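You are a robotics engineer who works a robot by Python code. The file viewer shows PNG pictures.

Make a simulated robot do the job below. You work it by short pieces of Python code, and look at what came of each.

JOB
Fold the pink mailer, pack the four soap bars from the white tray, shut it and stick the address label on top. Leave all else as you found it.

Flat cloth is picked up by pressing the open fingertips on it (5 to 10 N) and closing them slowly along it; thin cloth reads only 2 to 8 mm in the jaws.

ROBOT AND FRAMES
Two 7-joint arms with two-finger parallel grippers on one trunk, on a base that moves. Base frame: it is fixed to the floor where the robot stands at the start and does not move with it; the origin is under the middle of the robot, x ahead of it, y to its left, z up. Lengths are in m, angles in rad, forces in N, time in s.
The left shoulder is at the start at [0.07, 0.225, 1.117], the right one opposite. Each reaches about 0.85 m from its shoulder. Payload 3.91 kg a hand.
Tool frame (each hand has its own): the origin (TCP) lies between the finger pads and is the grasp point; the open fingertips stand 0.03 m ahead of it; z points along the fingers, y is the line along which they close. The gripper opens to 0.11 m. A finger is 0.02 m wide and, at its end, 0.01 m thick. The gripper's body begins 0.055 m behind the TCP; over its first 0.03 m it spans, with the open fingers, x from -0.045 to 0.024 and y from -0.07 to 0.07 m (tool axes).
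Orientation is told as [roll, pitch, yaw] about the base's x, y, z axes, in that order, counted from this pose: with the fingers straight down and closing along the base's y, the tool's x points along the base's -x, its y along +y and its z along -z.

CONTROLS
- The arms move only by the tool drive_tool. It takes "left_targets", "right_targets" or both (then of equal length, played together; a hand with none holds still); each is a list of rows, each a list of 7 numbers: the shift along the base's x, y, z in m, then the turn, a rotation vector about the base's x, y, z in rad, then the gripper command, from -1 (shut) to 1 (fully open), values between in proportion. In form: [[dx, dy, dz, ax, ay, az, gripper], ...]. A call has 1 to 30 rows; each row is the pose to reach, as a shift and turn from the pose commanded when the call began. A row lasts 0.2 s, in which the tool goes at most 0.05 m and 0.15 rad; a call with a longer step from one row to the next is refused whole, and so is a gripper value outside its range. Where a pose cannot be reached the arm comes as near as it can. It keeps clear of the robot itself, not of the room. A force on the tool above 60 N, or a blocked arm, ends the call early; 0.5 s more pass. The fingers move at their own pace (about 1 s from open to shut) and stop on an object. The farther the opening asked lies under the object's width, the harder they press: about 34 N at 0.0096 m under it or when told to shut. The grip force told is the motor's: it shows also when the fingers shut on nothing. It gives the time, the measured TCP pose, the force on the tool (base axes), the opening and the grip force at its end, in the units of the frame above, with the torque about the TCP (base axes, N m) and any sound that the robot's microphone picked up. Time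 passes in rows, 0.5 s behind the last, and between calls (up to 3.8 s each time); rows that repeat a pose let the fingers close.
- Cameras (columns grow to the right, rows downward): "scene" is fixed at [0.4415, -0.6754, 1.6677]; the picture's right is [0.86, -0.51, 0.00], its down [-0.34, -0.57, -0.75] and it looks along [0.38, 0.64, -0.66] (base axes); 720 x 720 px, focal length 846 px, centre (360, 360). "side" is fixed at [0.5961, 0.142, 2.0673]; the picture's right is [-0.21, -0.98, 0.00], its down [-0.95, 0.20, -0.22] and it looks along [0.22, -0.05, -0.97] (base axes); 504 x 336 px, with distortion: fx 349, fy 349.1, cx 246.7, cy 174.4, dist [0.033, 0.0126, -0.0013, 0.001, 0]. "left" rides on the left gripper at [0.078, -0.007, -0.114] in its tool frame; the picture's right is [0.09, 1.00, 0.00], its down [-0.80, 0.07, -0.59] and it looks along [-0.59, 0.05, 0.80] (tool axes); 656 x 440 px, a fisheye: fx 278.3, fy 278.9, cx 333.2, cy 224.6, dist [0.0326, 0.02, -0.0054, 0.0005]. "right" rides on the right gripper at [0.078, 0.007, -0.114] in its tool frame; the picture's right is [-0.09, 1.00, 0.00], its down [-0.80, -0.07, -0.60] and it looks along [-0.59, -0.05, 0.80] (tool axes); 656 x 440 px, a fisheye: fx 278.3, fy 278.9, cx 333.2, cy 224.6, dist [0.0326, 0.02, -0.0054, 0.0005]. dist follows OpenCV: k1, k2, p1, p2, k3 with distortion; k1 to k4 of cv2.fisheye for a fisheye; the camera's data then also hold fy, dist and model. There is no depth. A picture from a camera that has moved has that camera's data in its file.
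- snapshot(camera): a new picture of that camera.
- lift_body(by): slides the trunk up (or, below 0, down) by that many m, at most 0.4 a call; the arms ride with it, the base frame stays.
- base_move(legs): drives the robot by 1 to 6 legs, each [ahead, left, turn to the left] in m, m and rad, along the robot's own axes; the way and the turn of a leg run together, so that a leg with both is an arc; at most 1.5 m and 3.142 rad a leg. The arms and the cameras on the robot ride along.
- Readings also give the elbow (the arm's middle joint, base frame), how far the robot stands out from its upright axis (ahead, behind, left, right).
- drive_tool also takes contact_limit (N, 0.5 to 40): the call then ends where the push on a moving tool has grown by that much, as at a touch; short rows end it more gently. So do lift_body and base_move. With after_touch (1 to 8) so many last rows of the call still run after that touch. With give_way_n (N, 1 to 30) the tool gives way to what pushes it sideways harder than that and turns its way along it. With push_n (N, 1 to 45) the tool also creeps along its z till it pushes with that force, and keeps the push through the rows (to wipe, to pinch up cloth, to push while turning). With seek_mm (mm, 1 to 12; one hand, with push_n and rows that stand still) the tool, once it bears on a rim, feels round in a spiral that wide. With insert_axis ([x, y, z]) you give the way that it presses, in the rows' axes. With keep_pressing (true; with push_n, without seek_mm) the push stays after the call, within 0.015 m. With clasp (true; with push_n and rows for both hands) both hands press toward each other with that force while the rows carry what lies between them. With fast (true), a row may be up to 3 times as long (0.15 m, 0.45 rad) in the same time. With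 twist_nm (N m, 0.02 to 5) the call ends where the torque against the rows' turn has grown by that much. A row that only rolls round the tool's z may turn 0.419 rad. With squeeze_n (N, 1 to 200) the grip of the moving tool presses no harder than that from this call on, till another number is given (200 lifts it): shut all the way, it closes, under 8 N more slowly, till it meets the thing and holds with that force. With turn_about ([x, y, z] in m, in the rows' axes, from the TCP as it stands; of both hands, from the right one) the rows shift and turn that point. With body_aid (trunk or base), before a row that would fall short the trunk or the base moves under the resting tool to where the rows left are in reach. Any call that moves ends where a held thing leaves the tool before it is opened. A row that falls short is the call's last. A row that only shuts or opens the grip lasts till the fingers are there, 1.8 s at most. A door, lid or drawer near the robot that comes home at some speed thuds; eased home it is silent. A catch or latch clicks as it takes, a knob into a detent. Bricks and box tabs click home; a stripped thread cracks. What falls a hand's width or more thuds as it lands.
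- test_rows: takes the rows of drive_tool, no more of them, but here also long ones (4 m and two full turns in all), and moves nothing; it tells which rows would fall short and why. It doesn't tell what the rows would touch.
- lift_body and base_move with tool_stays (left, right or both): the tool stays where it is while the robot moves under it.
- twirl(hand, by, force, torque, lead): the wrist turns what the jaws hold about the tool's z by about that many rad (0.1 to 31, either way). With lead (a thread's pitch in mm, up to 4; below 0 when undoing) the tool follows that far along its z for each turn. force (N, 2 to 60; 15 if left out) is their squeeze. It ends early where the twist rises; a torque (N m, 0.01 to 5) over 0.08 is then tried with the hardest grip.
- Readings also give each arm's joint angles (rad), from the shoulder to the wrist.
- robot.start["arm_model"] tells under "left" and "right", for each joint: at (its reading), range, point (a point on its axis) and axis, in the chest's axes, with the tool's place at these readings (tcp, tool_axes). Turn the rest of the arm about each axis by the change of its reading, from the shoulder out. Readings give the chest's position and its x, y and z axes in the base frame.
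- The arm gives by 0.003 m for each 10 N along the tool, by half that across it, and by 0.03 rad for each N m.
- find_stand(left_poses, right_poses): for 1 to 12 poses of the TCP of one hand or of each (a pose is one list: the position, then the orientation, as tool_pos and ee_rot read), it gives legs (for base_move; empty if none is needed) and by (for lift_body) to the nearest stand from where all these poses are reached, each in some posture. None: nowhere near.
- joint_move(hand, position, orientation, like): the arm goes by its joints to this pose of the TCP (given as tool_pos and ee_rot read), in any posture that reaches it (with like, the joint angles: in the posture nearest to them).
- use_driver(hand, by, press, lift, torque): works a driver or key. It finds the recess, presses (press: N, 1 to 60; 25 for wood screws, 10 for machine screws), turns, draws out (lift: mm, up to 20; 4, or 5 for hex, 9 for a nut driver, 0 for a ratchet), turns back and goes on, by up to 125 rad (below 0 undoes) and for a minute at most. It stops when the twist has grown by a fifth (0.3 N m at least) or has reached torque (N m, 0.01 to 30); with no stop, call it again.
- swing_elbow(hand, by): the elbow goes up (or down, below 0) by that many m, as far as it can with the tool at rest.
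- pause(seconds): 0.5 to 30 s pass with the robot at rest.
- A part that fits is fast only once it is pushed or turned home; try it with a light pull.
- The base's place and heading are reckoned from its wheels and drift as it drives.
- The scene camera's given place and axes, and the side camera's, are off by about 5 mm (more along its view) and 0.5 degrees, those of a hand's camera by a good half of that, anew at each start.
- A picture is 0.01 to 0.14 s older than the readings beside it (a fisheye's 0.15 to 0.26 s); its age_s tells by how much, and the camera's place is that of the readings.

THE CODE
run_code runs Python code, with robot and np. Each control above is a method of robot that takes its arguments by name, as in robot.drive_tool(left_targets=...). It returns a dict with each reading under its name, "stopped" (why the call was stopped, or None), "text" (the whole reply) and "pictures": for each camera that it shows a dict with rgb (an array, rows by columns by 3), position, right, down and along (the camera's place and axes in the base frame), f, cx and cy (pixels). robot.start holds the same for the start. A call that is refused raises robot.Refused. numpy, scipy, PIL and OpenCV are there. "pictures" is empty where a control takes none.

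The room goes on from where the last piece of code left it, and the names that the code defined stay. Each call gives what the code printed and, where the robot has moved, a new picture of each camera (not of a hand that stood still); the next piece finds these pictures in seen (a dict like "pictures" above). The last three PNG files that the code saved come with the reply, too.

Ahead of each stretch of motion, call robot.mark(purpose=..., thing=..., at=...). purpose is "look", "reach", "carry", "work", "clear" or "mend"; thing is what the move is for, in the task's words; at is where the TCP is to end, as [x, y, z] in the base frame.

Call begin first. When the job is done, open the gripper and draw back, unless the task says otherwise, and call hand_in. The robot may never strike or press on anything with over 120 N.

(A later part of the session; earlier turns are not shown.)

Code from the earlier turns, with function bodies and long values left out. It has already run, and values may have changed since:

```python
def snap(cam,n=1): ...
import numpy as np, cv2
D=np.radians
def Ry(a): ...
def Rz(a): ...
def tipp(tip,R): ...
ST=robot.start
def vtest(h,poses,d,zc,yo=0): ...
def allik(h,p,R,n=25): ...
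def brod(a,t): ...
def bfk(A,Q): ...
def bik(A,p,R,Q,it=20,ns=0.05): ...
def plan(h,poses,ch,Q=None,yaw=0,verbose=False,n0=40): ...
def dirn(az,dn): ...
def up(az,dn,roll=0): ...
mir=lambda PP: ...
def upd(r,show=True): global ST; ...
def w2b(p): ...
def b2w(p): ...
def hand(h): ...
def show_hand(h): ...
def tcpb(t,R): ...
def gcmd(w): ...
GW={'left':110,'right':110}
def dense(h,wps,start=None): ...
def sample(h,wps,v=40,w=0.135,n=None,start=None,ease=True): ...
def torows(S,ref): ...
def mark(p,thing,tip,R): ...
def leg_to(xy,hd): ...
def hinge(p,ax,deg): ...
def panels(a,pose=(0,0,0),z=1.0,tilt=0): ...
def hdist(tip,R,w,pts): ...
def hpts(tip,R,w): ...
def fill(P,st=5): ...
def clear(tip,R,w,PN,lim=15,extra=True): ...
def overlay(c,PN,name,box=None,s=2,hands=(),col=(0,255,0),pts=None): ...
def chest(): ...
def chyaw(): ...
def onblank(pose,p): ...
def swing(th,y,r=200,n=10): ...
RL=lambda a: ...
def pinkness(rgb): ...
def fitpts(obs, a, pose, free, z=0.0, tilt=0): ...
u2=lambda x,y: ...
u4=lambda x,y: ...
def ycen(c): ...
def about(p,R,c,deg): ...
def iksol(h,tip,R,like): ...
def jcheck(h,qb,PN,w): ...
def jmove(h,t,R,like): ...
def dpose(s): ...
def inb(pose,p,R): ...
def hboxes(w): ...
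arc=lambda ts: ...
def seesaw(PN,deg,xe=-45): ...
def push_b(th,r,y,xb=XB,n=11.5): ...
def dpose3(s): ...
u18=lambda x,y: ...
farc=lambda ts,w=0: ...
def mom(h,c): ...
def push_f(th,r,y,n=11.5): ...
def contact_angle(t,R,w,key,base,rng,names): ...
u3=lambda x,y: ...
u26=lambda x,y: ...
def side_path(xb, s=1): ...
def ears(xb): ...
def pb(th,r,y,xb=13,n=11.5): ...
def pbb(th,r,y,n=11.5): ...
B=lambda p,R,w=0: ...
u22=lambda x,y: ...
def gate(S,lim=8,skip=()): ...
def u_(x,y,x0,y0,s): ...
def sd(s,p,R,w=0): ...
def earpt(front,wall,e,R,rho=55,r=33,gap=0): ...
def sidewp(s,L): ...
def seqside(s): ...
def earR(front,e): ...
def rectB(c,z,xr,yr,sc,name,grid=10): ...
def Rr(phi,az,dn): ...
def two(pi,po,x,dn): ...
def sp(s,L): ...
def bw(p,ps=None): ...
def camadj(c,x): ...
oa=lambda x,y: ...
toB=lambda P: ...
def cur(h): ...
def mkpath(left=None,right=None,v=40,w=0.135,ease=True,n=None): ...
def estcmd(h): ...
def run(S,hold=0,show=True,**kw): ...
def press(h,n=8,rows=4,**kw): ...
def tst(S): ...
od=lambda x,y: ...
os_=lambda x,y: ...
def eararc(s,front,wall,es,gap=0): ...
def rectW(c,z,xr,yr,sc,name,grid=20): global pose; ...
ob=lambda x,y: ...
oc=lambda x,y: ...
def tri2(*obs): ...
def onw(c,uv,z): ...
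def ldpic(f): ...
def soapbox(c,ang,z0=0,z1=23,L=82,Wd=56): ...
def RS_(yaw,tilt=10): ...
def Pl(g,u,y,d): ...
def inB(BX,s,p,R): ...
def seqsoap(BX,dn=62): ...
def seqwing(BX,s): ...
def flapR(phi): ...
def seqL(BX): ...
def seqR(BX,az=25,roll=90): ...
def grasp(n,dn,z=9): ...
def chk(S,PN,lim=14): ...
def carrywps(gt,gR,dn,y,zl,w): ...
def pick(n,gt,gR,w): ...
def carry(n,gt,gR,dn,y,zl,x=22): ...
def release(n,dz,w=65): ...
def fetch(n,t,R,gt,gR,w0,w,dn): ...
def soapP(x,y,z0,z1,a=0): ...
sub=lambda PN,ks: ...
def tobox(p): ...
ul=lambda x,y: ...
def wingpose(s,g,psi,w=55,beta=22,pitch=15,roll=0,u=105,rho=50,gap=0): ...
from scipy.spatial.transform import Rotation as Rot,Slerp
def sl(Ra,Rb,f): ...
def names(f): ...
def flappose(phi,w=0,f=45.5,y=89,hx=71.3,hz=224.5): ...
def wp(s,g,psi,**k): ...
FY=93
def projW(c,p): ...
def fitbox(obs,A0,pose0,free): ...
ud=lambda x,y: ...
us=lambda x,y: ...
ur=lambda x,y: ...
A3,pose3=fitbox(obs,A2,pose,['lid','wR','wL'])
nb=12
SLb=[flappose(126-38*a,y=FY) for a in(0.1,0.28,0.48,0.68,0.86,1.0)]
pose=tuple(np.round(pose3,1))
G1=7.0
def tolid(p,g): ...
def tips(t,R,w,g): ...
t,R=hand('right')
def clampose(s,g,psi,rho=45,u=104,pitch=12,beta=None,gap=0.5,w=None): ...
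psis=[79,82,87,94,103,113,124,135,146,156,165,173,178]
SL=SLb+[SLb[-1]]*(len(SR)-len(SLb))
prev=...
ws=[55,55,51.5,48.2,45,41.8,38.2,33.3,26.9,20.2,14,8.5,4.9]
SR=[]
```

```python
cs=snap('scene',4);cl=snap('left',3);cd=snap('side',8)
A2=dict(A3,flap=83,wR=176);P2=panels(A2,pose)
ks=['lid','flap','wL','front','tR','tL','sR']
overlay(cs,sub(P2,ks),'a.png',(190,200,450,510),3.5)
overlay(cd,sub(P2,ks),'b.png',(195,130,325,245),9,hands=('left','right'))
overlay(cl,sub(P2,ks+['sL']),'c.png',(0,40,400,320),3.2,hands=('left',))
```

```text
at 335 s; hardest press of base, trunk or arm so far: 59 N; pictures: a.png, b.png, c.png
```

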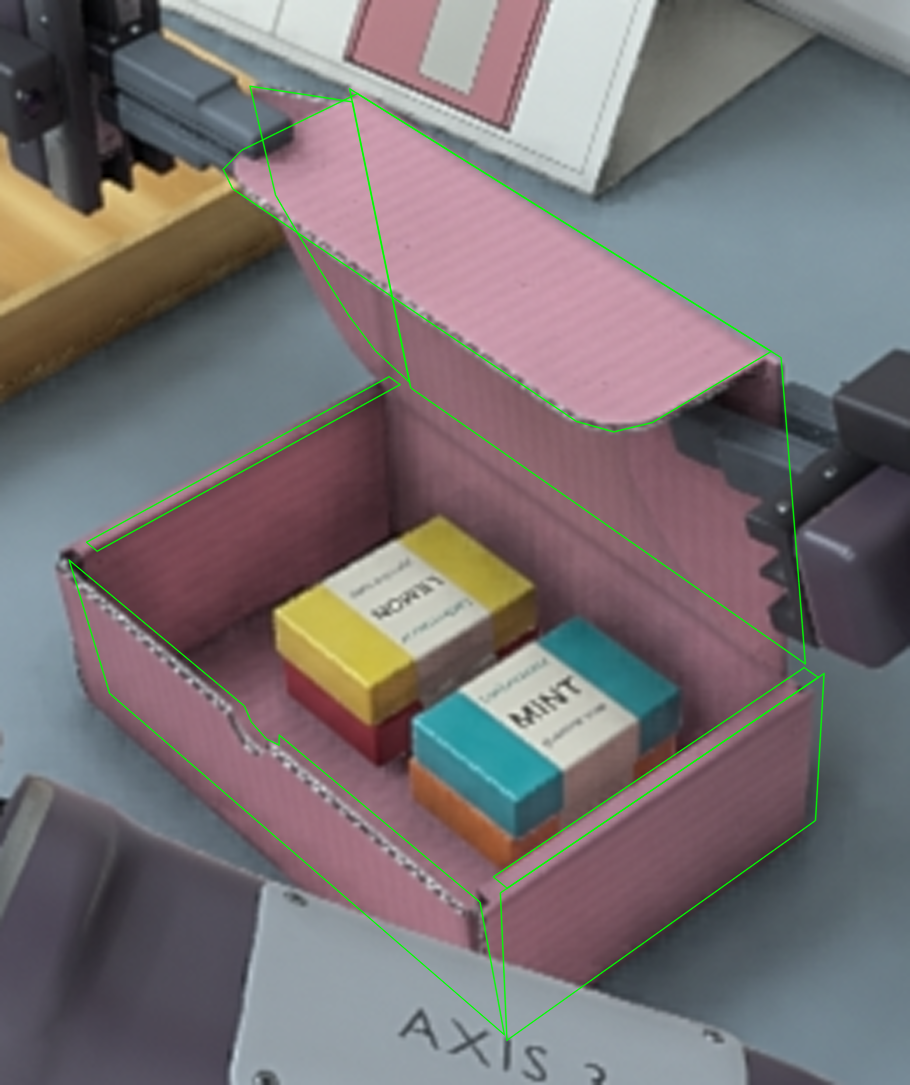

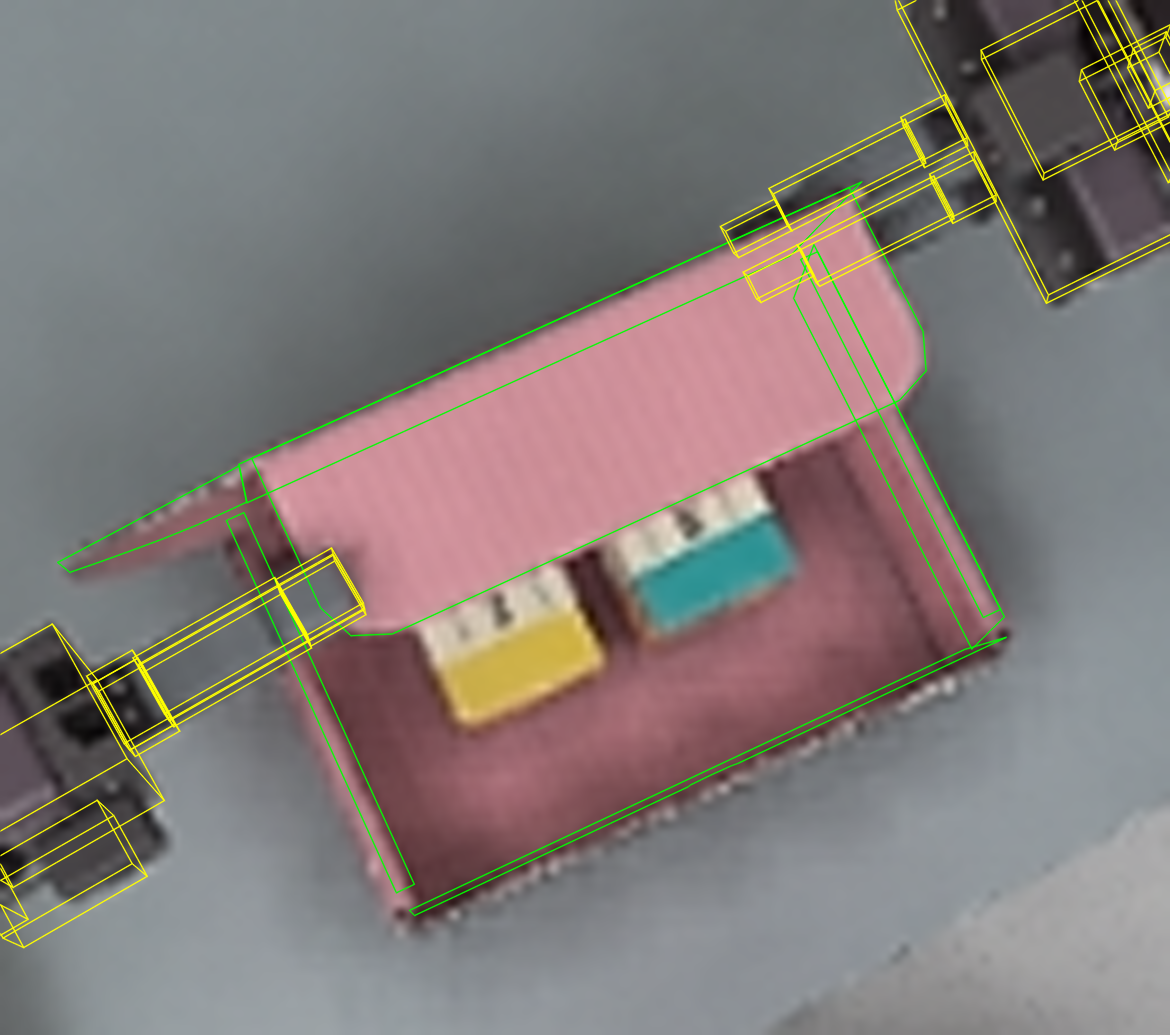

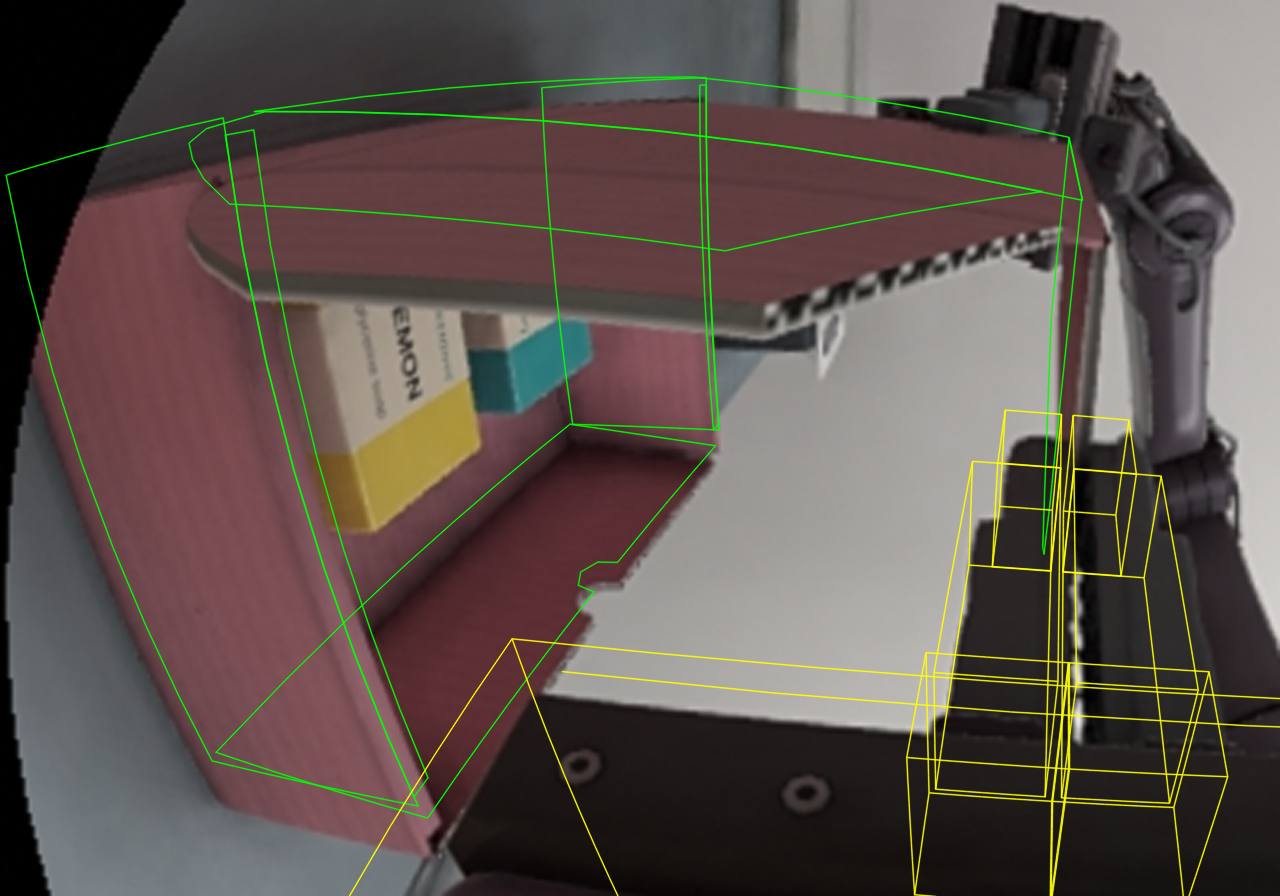

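```python
us=lambda x,y:u_(x,y,190,200,3.5)
obs=[(cd,ud(412,924),'front',2,1),(cd,ud(1003,660),'front',8,1),(cd,ud(245,470),'lid',2,1),(cd,ud(856,195),'lid',3,1),(cd,ud(70,568),'wL',6,1),
(cs,us(62,568),'front',2,1),(cs,us(88,695),'front',1,.6),(cs,us(470,915),'front',8,1),(cs,us(812,684),'sR',2,1),(cs,us(806,826),'sR',3,.6),(cs,us(780,360),'lid',3,1),(cs,us(352,97),'lid',2,1),(cs,us(258,750),'front',5,1)]
A3,pose3=fitbox(obs,A2,pose,['lid','f'])
pose=tuple(np.round(pose3,1));G1=A3['lid']-1.4
t,R=hand('right');print(tips(t,R,7.1,G1));print('z in lid frame',tolid(t+R[:,2],G1)-tolid(t,G1),'y',tolid(t+R[:,1],G1)-tolid(t,G1))
```

```text
pose [121.   -9.2  -4.1] {'lid': np.float64(7.2), 'f': np.float64(85.0)}
res mm [[2.5, 0.4], [3.7, -3.5], [-0.3, -0.5], [4.4, -1.7], [-2.3, -0.3], [-0.7, -1.4], [2.5, 1.1], [-1.0, -1.7], [0.2, -0.1], [-0.3, 1.1], [-1.7, 0.8], [-2.1, -2.3], [-1.0, -1.8]]
[[117.2, -67.9, 4.1], [97.8, -72.5, 3.9], [117.1, -68.1, 14.1], [97.7, -72.8, 13.9], [117.3, -67.7, -2.9], [97.8, -72.4, -3.2], [117.4, -67.5, -12.9], [97.9, -72.1, -13.2]]
z in lid frame [-0.2334  0.9721  0.0217] y [-0.0082 -0.0243  0.9997]
at 335 s; hardest press of base, trunk or arm so far: 59 N; pictures: none, as the robot has not moved
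```

```python
def wpL(g,psi,gap=0): return wingpose(1,g,psi,roll=180,w=56,u=108,rho=52,gap=gap,beta=17+5*np.clip(psi/70,0,1))
w0=wpL(G1,1,gap=6);tl,Rl=cur('left')
wpL_=[(tl-42*Rl[:,2],Rl,50),(onblank(pose,(30,192,218)),sl(Rl,w0[1],0.3),53),(onblank(pose,(72,216,198)),sl(Rl,w0[1],0.7),56),(onblank(pose,(108,182,184)),w0[1],56),w0]
GW['left']=50
SLa=[(tl,Rl,50)]+sample('left',wpL_,v=32,start=(tl,Rl));GW['left']=0
n=13
SLf=[wpL(G1,-3+103*(i+1)/n) for i in range(n)]
A2=dict(A3,flap=65,wR=176,wL=1);P2=panels(A2,pose)
for a in SLa: print(tobox(a[0]).round(0),round(a[2]),clear(*a,P2,18))
for i,a in enumerate(SLf): print(tobox(a[0]).round(0),clear(*a,panels(dict(A2,wL=max(1,-3+103*(i+1)/n)),pose),12))
tst({'left':SLa+SLf})
```

```text
[ 16.  93. 224.] 50 {'flap:fing': 6}
[ 14. 108. 224.] 50 {'flap:fing': 7}
[ 11. 137. 224.] 50 {}
[ 13. 159. 223.] 51 {}
[ 20. 176. 221.] 52 {}
[ 27. 189. 219.] 53 {}
[ 35. 197. 216.] 53 {}
[ 43. 204. 212.] 54 {}
[ 52. 210. 208.] 55 {}
[ 62. 214. 203.] 55 {}
[ 72. 216. 198.] 56 {}
[ 83. 214. 193.] 56 {}
[ 96. 205. 188.] 56 {}
[106. 191. 185.] 56 {}
[109. 168. 185.] 56 {'wL:fing': 7}
[109. 153. 187.] 56 {'wL:fing': 8}
[ 99. 153. 186.] {'wL:fing': 2}
[ 92. 153. 185.] {'wL:fing': 2}
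[ 85. 151. 184.] {'wL:fing': 2}
[ 78. 149. 184.] {'wL:fing': 2}
[ 71. 145. 183.] {'wL:fing': 3}
[ 64. 140. 182.] {'wL:fing': 3}
[ 58. 135. 182.] {'wL:fing': 3}
[ 53. 128. 181.] {'wL:fing': 3}
[ 49. 121. 181.] {'lid:fing': 9, 'wL:fing': 2}
[ 47. 115. 181.] {'lid:fing': 7, 'wL:fing': 3}
[ 45. 109. 180.] {'lid:fing': 5, 'wL:fing': 3}
[ 44. 102. 180.] {'lid:fing': 4, 'wL:fing': 3}
[ 44.  95. 180.] {'lid:fing': 4, 'wL:fing': 3}
left 29 rows / 1 : every row is in reach
at 335 s; hardest press of base, trunk or arm so far: 59 N; pictures: scene, side
```

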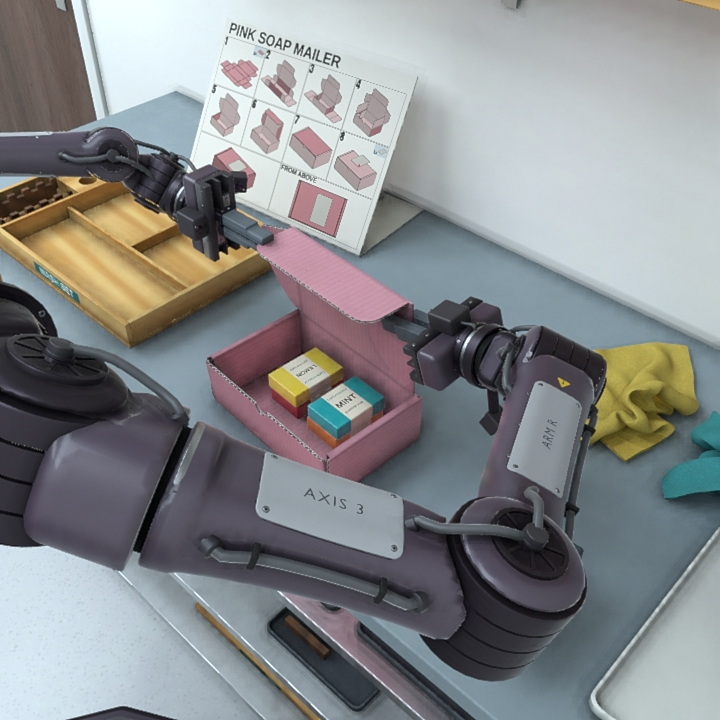

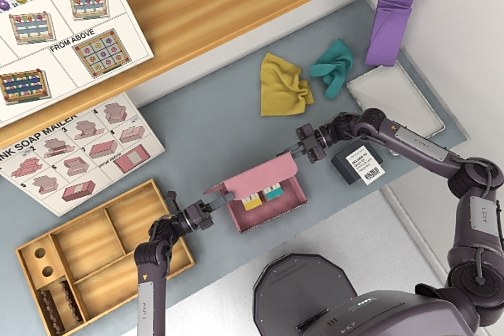

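```python
ex=onblank(pose,(1,0,0))-onblank(pose,(0,0,0))
for i,dx in((11,3),(12,5),(13,7),(14,7),(15,1)): SLa[i]=(SLa[i][0]+dx*ex,*SLa[i][1:])
assert 'every row' in robot.test_rows(left_targets=torows(SLa+SLf,cur('left')))['text']
mark('work',"mailer's left wing",*SLf[-1][:2])
r=run({'left':SLa+SLf})
```

```text
Traceback (most recent call last):
  File "code158", line 3, in <module>
    assert 'every row' in robot.test_rows(left_targets=torows(SLa+SLf,cur('left')))['text']
           ^^^^^^^^^^^^^^^^^^^^^^^^^^^^^^^^^^^^^^^^^^^^^^^^^^^^^^^^^^^^^^^^^^^^^^^^^^^^^^^^
AssertionError
at 335 s; hardest press of base, trunk or arm so far: 59 N; pictures: scene, side
```

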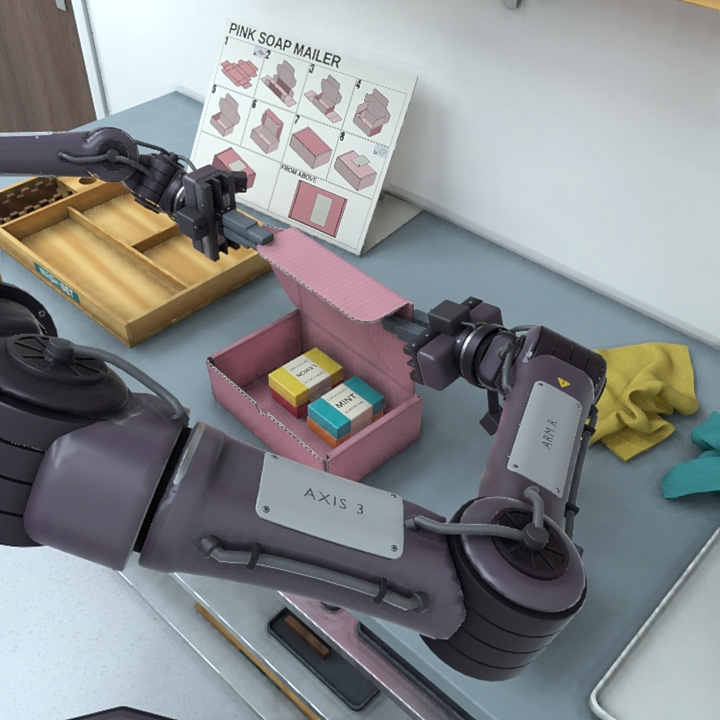

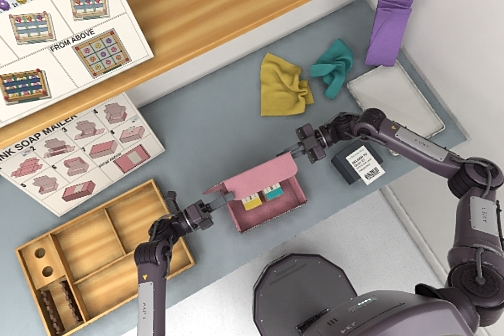

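```python
def wpL(g,psi,gap=0,w=None):
    if w is None: w=float(np.interp(psi,[0,45],[24,56]))
    return wingpose(1,g,psi,roll=180,w=w,u=108,rho=52,gap=gap,beta=15+7*np.clip(psi/70,0,1))
w0=wpL(G1,1,gap=7)
wpL_=[(tl-42*Rl[:,2],Rl,50),(onblank(pose,(30,190,218)),sl(Rl,w0[1],0.3),40),(onblank(pose,(68,210,198)),sl(Rl,w0[1],0.7),26),(onblank(pose,(101,184,184)),w0[1],24),(onblank(pose,(101,166,185)),w0[1],24),w0]
GW['left']=50
SLa=[(tl,Rl,50)]+sample('left',wpL_,v=32,start=(tl,Rl));GW['left']=0
n=13
SLf=[wpL(G1,-3+103*(i+1)/n) for i in range(n)]
for a in SLa: print(tobox(a[0]).round(0),round(a[2]),clear(*a,P2,18))
for i,a in enumerate(SLf): print(tobox(a[0]).round(0),round(a[2]),clear(*a,panels(dict(A2,wL=max(1,-3+103*(i+1)/n)),pose),12))
tst({'left':SLa+SLf})
Q=[('a%d'%i,*a[:2]) for i,a in enumerate((SLa+SLf)[::2])]
plan('left',Q,chest(),np.array(ST['left_joint angles']),chyaw(),True)
```

```text
[ 16.  93. 224.] 50 {'flap:fing': 6}
[ 14. 108. 224.] 50 {'flap:fing': 7}
[ 11. 137. 224.] 50 {}
[ 13. 158. 223.] 47 {}
[ 20. 175. 221.] 44 {}
[ 27. 187. 219.] 41 {}
[ 34. 194. 216.] 38 {}
[ 42. 200. 212.] 35 {}
[ 50. 205. 208.] 32 {}
[ 59. 208. 203.] 29 {}
[ 67. 210. 198.] 26 {}
[ 78. 209. 193.] 25 {}
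[ 90. 203. 188.] 25 {}
[ 99. 192. 185.] 24 {}
[101. 171. 185.] 24 {'wL:fing': 15}
[ 95. 158. 185.] 25 {'wL:fing': 9}
[ 86. 158. 185.] 28 {'wL:fing': 2}
[ 82. 157. 184.] 33 {'wL:fing': 2}
[ 77. 154. 184.] 39 {'wL:fing': 2}
[ 72. 151. 183.] 44 {'wL:fing': 2}
[ 68. 146. 183.] 50 {'wL:fing': 3}
[ 64. 141. 182.] 56 {'wL:fing': 3}
[ 59. 135. 182.] 56 {'wL:fing': 3}
[ 54. 129. 181.] 56 {'wL:fing': 3}
[ 49. 121. 181.] 56 {'lid:fing': 9, 'wL:fing': 2}
[ 47. 115. 181.] 56 {'lid:fing': 7, 'wL:fing': 3}
[ 45. 109. 180.] 56 {'lid:fing': 5, 'wL:fing': 3}
[ 44. 102. 180.] 56 {'lid:fing': 4, 'wL:fing': 3}
[ 44.  95. 180.] 56 {'lid:fing': 4, 'wL:fing': 3}
left 29 rows / 1 : every row is in reach
a0 0 [ 0.77  0.96 -1.02  1.51 -0.56  0.99 -0.83] elbow [-0.16  0.45  0.33]
a1 0 [ 0.79  1.03 -1.04  1.46 -0.59  1.1  -0.85] elbow [-0.17  0.46  0.34]
a2 0 [ 0.95  1.04 -1.16  1.34 -0.78  1.16 -0.75] elbow [-0.16  0.46  0.36]
a3 0 [ 1.17  0.97 -1.38  1.17 -0.92  1.24 -0.65] elbow [-0.13  0.45  0.38]
a4 0 [ 1.36  0.85 -1.68  0.98 -0.95  1.38 -0.49] elbow [-0.09  0.43  0.41]
a5 0 [ 1.46  0.69 -1.95  0.79 -0.83  1.56 -0.21] elbow [-0.06  0.39  0.42]
a6 0 [ 1.43  0.53 -2.07  0.55 -0.55  1.72  0.26] elbow [-0.04  0.35  0.41]
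a7 0 [ 1.39  0.41 -2.07  0.42 -0.38  1.77  0.62] elbow [-0.02  0.32  0.39]
a8 0 [ 1.44  0.51 -2.05  0.65 -0.42  1.65  0.59] elbow [-0.03  0.34  0.41]
a9 0 [ 1.45  0.53 -2.07  0.71 -0.39  1.64  0.61] elbow [-0.04  0.35  0.41]
a10 0 [ 1.47  0.54 -2.08  0.77 -0.37  1.62  0.62] elbow [-0.04  0.35  0.42]
a11 0 [ 1.48  0.55 -2.09  0.83 -0.36  1.59  0.62] elbow [-0.04  0.36  0.42]
a12 0 [ 1.5   0.55 -2.09  0.89 -0.37  1.56  0.61] elbow [-0.04  0.36  0.42]
a13 0 [ 1.5   0.56 -2.08  0.93 -0.39  1.52  0.6 ] elbow [-0.04  0.36  0.42]
a14 0 [ 1.49  0.55 -2.05  0.95 -0.42  1.49  0.6 ] elbow [-0.04  0.36  0.42]
at 335 s; hardest press of base, trunk or arm so far: 59 N; pictures: scene, side
```

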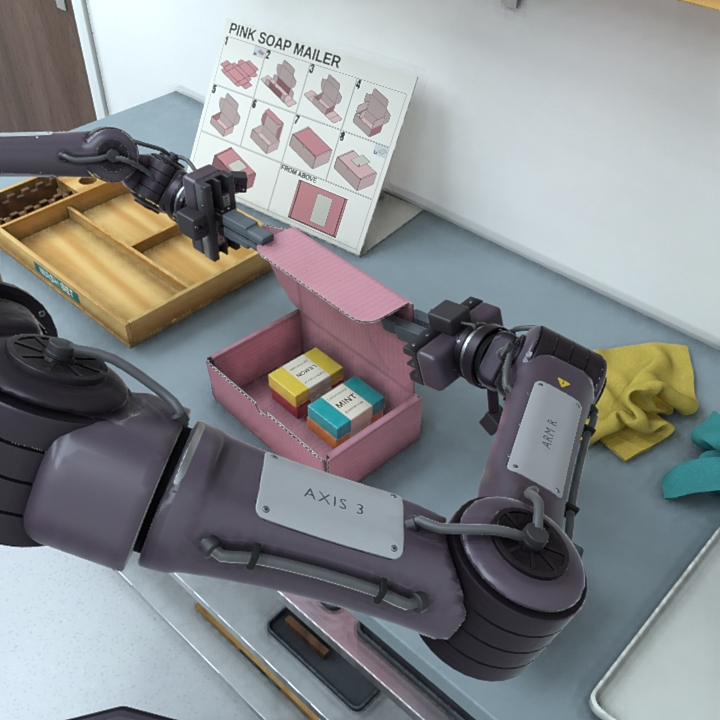

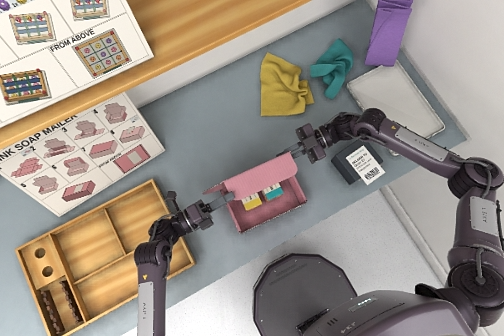

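```python
for i in range(10,16): SLa[i]=(*SLa[i][:2],25)
mark('work',"mailer's left wing",*SLf[-1][:2])
r=run({'left':SLa+SLf})
```

```text
t 342.1 stopped: None
   left joints allow a turn about the tool's z of : [4.363, -2.094]
   hardest press of base, trunk or arm so far : 59 N
   stops so far : 1, the hardest at 98 N
   left tip [170.7  82.1 179.8] z [-0.39 -0.87 -0.29] x [ 0.21  0.22 -0.95] F [1.2 3.2 0. ] T [ 0.04 -0.   -0.04] w 0.0557 gf 0.0 q [ 1.49  0.5  -2.    0.88 -0.8   1.51  0.26]
   right tip [181.1 -84.6 182.4] z [ 0.06  0.97 -0.23] x [ 0.1  -0.24 -0.97] F [-1.4 -0.6 -0.3] T [-0.2   0.1   0.46] w 0.0071 gf 28.2 q [ 1.    0.86 -1.23  1.4  -0.64  0.82  0.6 ]
at 342 s; hardest press of base, trunk or arm so far: 59 N; pictures: scene, left, side
```

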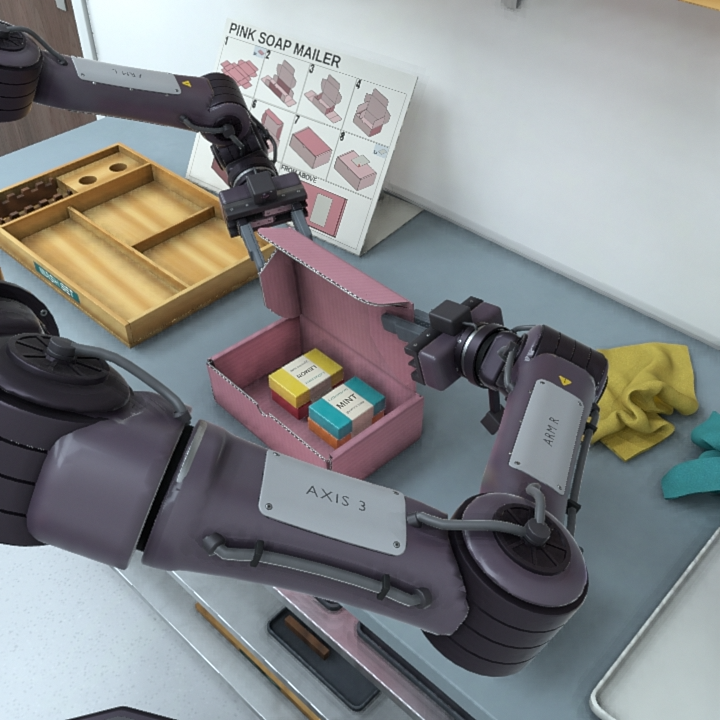

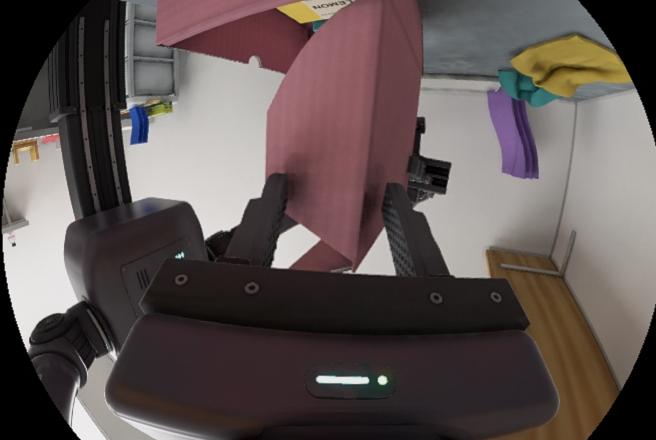

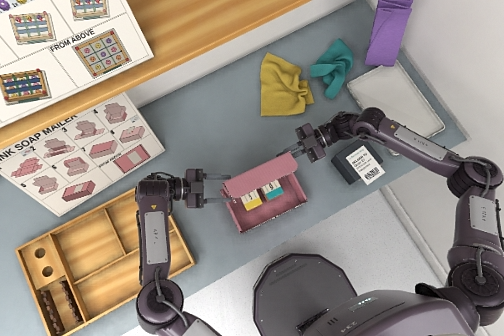

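```python
cs=snap('scene',4);cl=snap('left',3);cd=snap('side',8)
A2=dict(A3,flap=55,wR=176,wL=98);P2=panels(A2,pose)
ks=['lid','flap','wL','front','tR','tL','sR']
overlay(cs,sub(P2,ks),'a.png',(190,200,450,510),3.5)
overlay(cd,sub(P2,ks),'b.png',(195,130,325,245),9,hands=('left','right'))
overlay(cl,sub(P2,ks+['sL']),'c.png',(140,0,460,290),3.5,hands=('left',))
```

```text
at 342 s; hardest press of base, trunk or arm so far: 59 N; pictures: a.png, b.png, c.png
```

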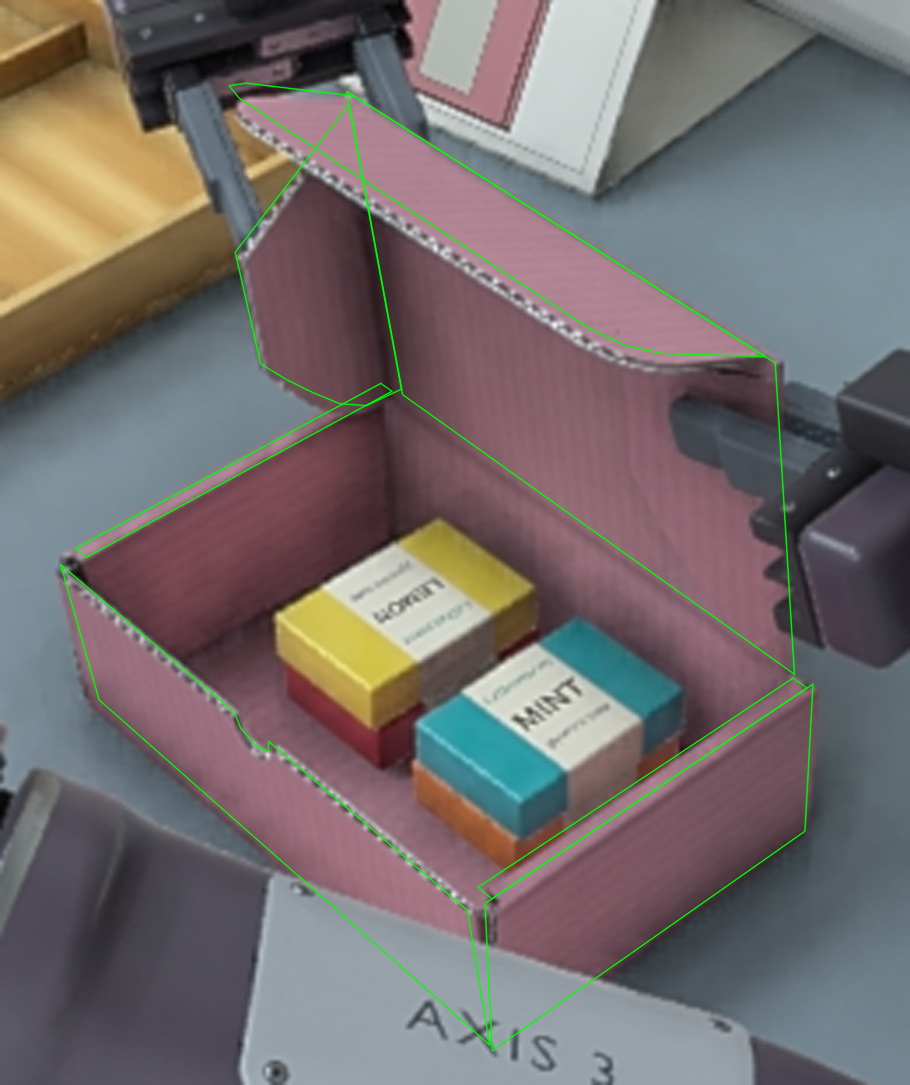

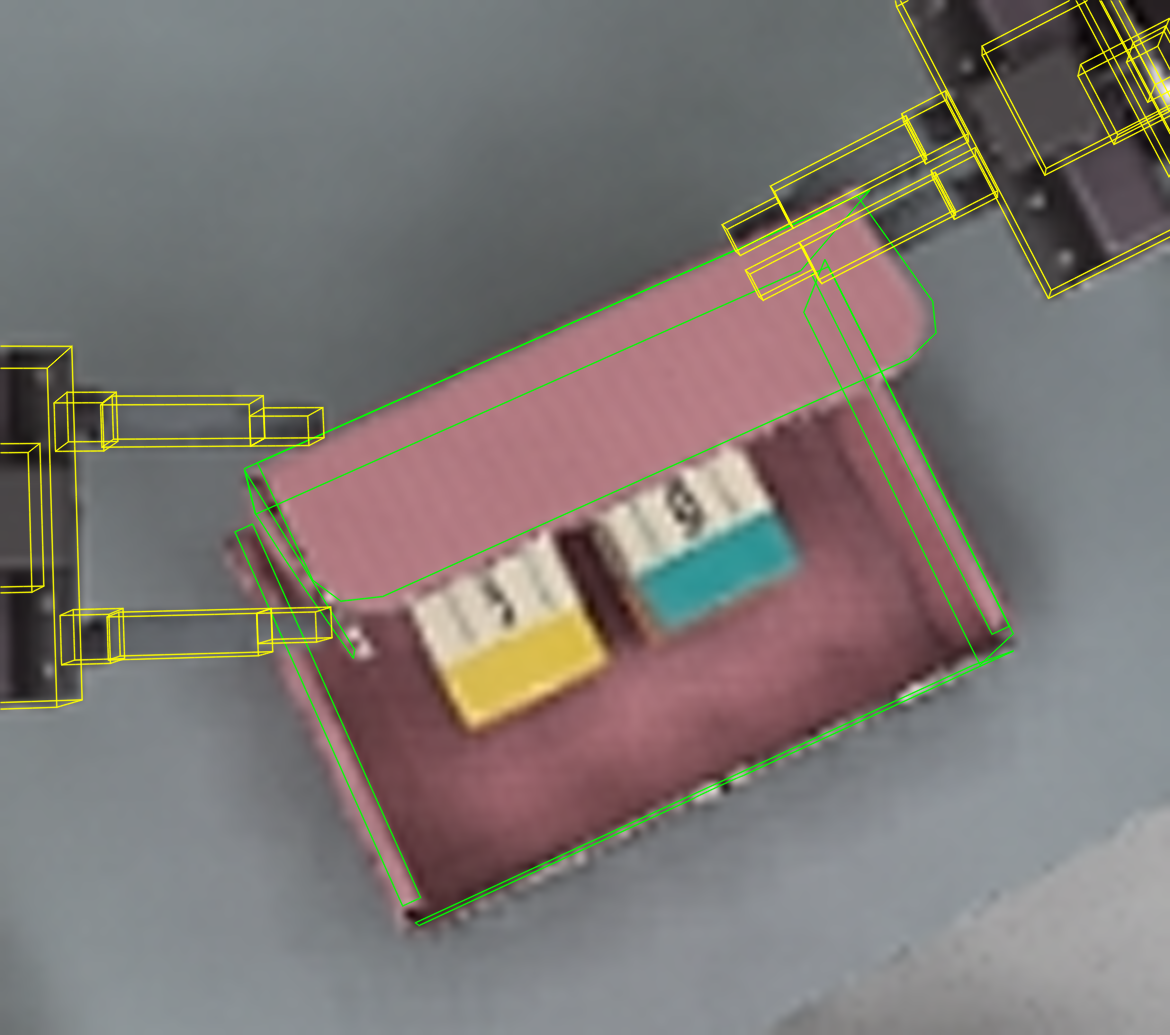

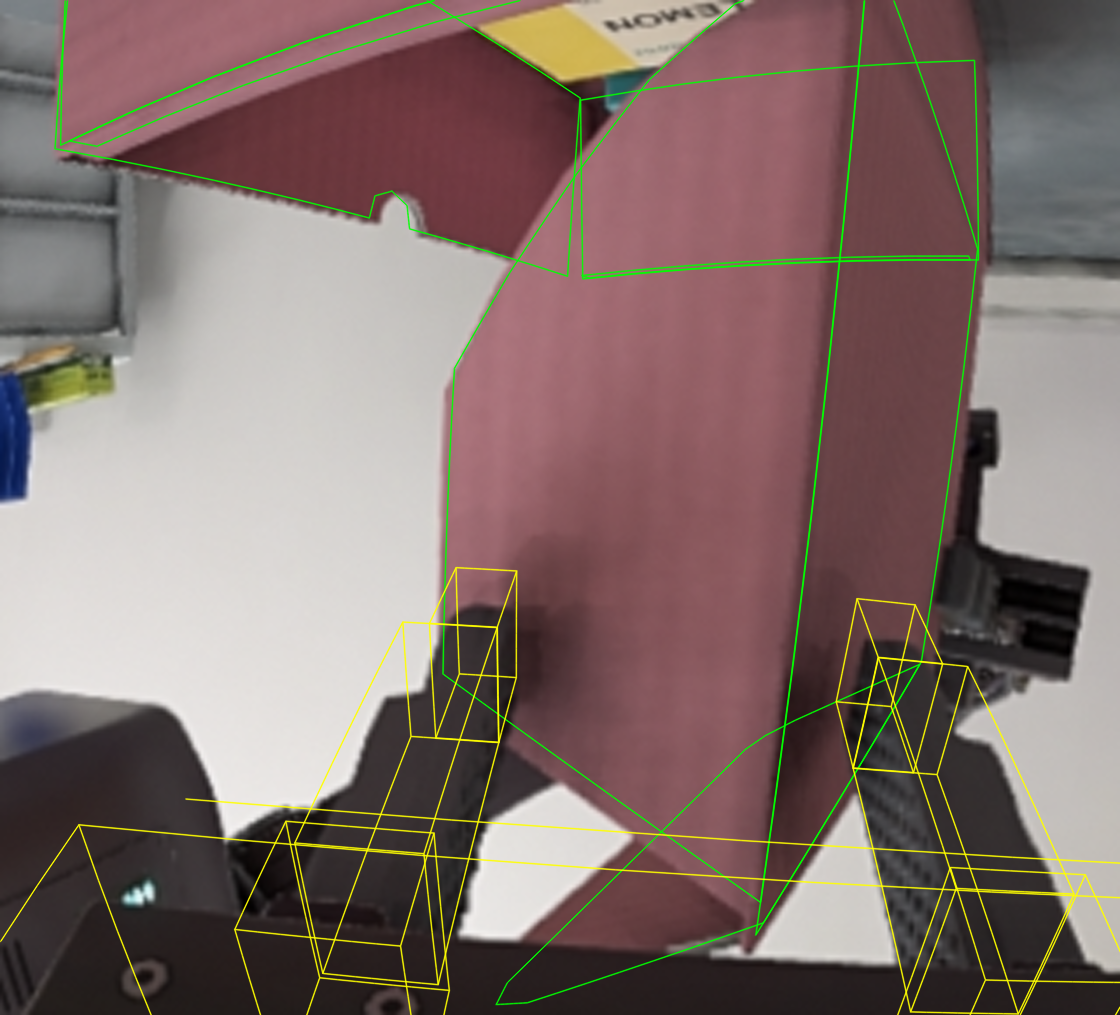

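```python
def about_hinge(t,R,dg,hx=77.0,hz=75.0):
    ax=Rz(D(pose[2]))@np.array([0,-1,0.]);Rg=Rot.from_rotvec(ax*D(dg)).as_matrix();h0=onblank(pose,(hx,0,hz));h0=np.array([h0[0],h0[1],hz])
    return h0+Rg@(t-h0),Rg@R
print(onblank(pose,(77,0,75)),cur('left')[0]-hand('left')[0],cur('right')[0]-hand('right')[0])
n=10;S={}
for h in('left','right'):
    tc,Rc=cur(h);tm=hand(h)[0];S[h]=[]
    for i in range(n):
        a=(i+1)/n;t_,R_=about_hinge(tm,Rc,46*a)
        S[h].append((t_+(tc-tm)+[0,0,0.7*a],R_,GW[h]))
for i in(0,3,6,9):
    P2=panels(dict(A3,lid=A3['lid']+4.6*(i+1),flap=59,wR=176,wL=99),pose)
    print(i,tobox(S['left'][i][0]).round(0),clear(*S['left'][i],P2,20),clear(*S['right'][i][:2],7,P2,20))
tst(S)
```

```text
[197.8029 -14.7053  75.    ] [0.8775 0.6708 0.4523] [ 3.9507 -0.3049  0.2607]
0 [ 36.  95. 177.] {'lid:fing': 4, 'wL:fing': 2} {'lid:fing': -1, 'wR:fing': -3}
3 [ 13.  95. 164.] {'lid:fing': 4, 'wL:fing': 2} {'lid:fing': -1, 'wR:fing': -3}
6 [ -7.  95. 147.] {'lid:fing': 5, 'wL:fing': 2} {'lid:fing': -1, 'wR:fing': -3}
9 [-21.  95. 125.] {'lid:fing': 5, 'efL:fing': 18, 'wL:fing': 2, 'sL:fing': 17, 'tL:fing': 15, 'iL:fing': 15} {'lid:fing': -1, 'wR:fing': -2}
left 10 rows / 1 : every row is in reach
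right 10 rows / 1 : every row is in reach
at 342 s; hardest press of base, trunk or arm so far: 59 N; pictures: scene, side
```

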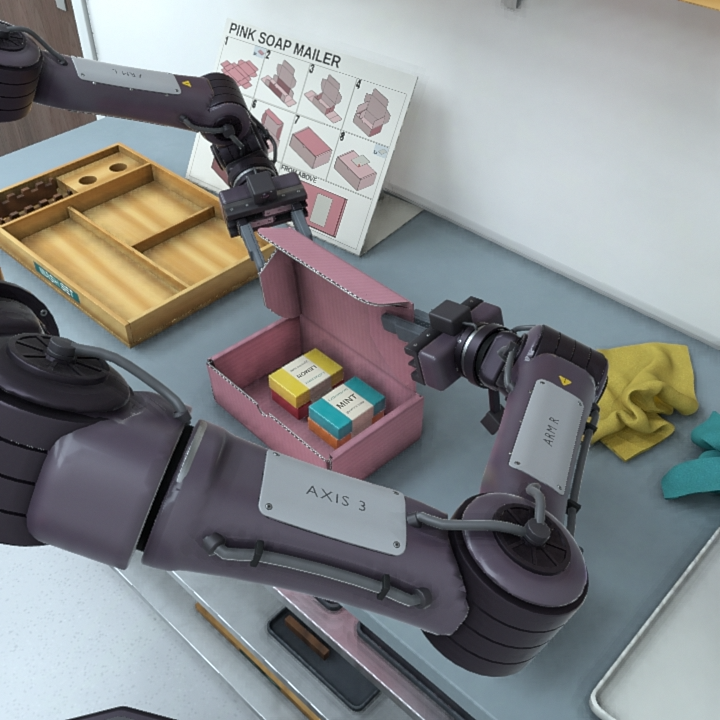

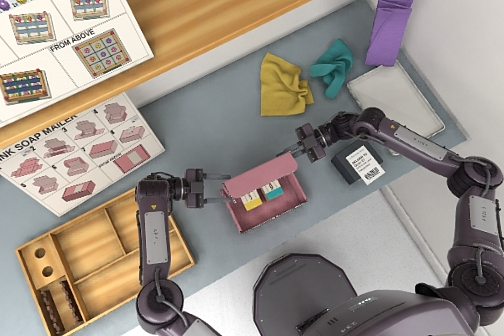

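```python
mark('work',"mailer's lid",*S['right'][-1][:2])
r=run(S,contact_limit=14)
```

```text
t 346.2 stopped: None
   left joints allow a turn about the tool's z of : [3.142, -3.665]
   right joints allow a turn about the tool's z of : [3.665, -3.142]
   hardest press of base, trunk or arm so far : 59 N
   stops so far : 1, the hardest at 98 N
   left tip [105.4  88.2 125.7] z [-0.08 -0.89 -0.44] x [ 0.83  0.18 -0.52] F [1.5 1.8 1.2] T [-0.01 -0.01  0.02] w 0.0555 gf 0.8 q [ 1.34  1.   -1.83  1.59 -0.46  0.81 -0.2 ]
   right tip [108.4 -77.9 142.8] z [ 0.23  0.96 -0.16] x [ 0.75 -0.28 -0.6 ] F [-0.6 -1.9 -0.1] T [-0.06  0.3   0.19] w 0.0071 gf 27.8 q [ 0.71  1.07 -1.28  1.74 -0.17  0.63 -0.08]
at 346 s; hardest press of base, trunk or arm so far: 59 N; pictures: scene, right, left, side
```

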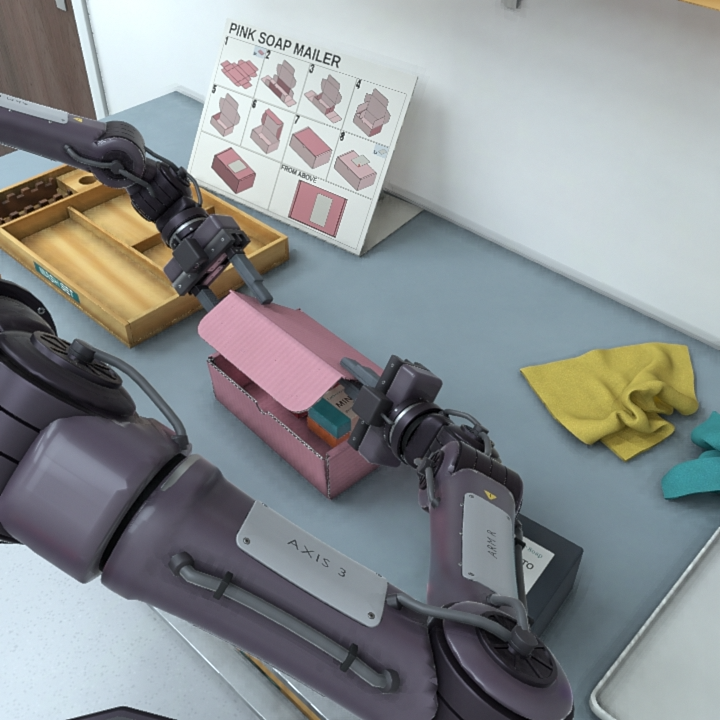

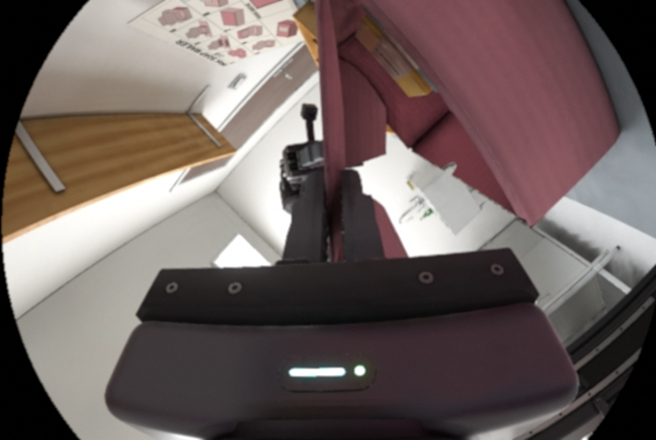

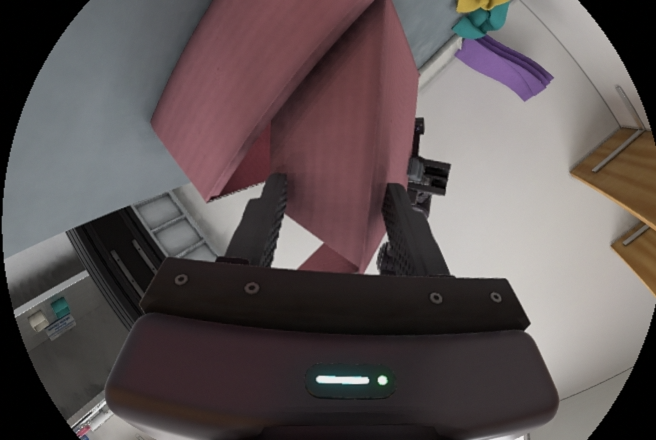

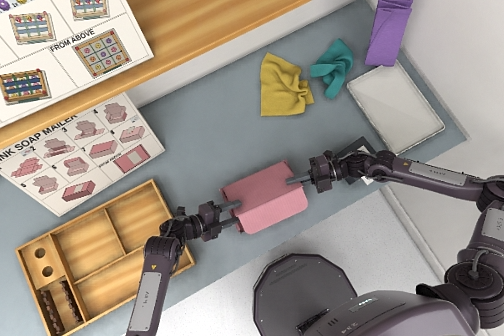

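```python
cs=snap('scene',4);cl=snap('left',3);cr=snap('right',3);cd=snap('side',8)
A2=dict(A3,lid=A3['lid']+46,flap=59,wR=176,wL=99);P2=panels(A2,pose)
ks=['lid','flap','wL','front','tR','tL','sR']
overlay(cs,sub(P2,ks),'a.png',(180,270,420,510),4.5)
overlay(cd,sub(P2,ks),'b.png',(200,145,325,245),9,hands=('left','right'))
overlay(cl,sub(P2,ks+['sL']),'c.png',(140,0,460,290),3.5,hands=('left',))
print(A2)
```

```text
{'f': np.float64(85.01190226929596), 'b': 89, 'lid': np.float64(53.23375752800175), 'ebR': 90, 'efR': 90, 'sR': 90, 'tR': 90, 'iR': 90, 'wR': 176, 'ebL': 90, 'efL': 90, 'sL': 90, 'tL': 90, 'iL': 90, 'flap': 59, 'wL': 99}
at 346 s; hardest press of base, trunk or arm so far: 59 N; pictures: a.png, b.png, c.png
```

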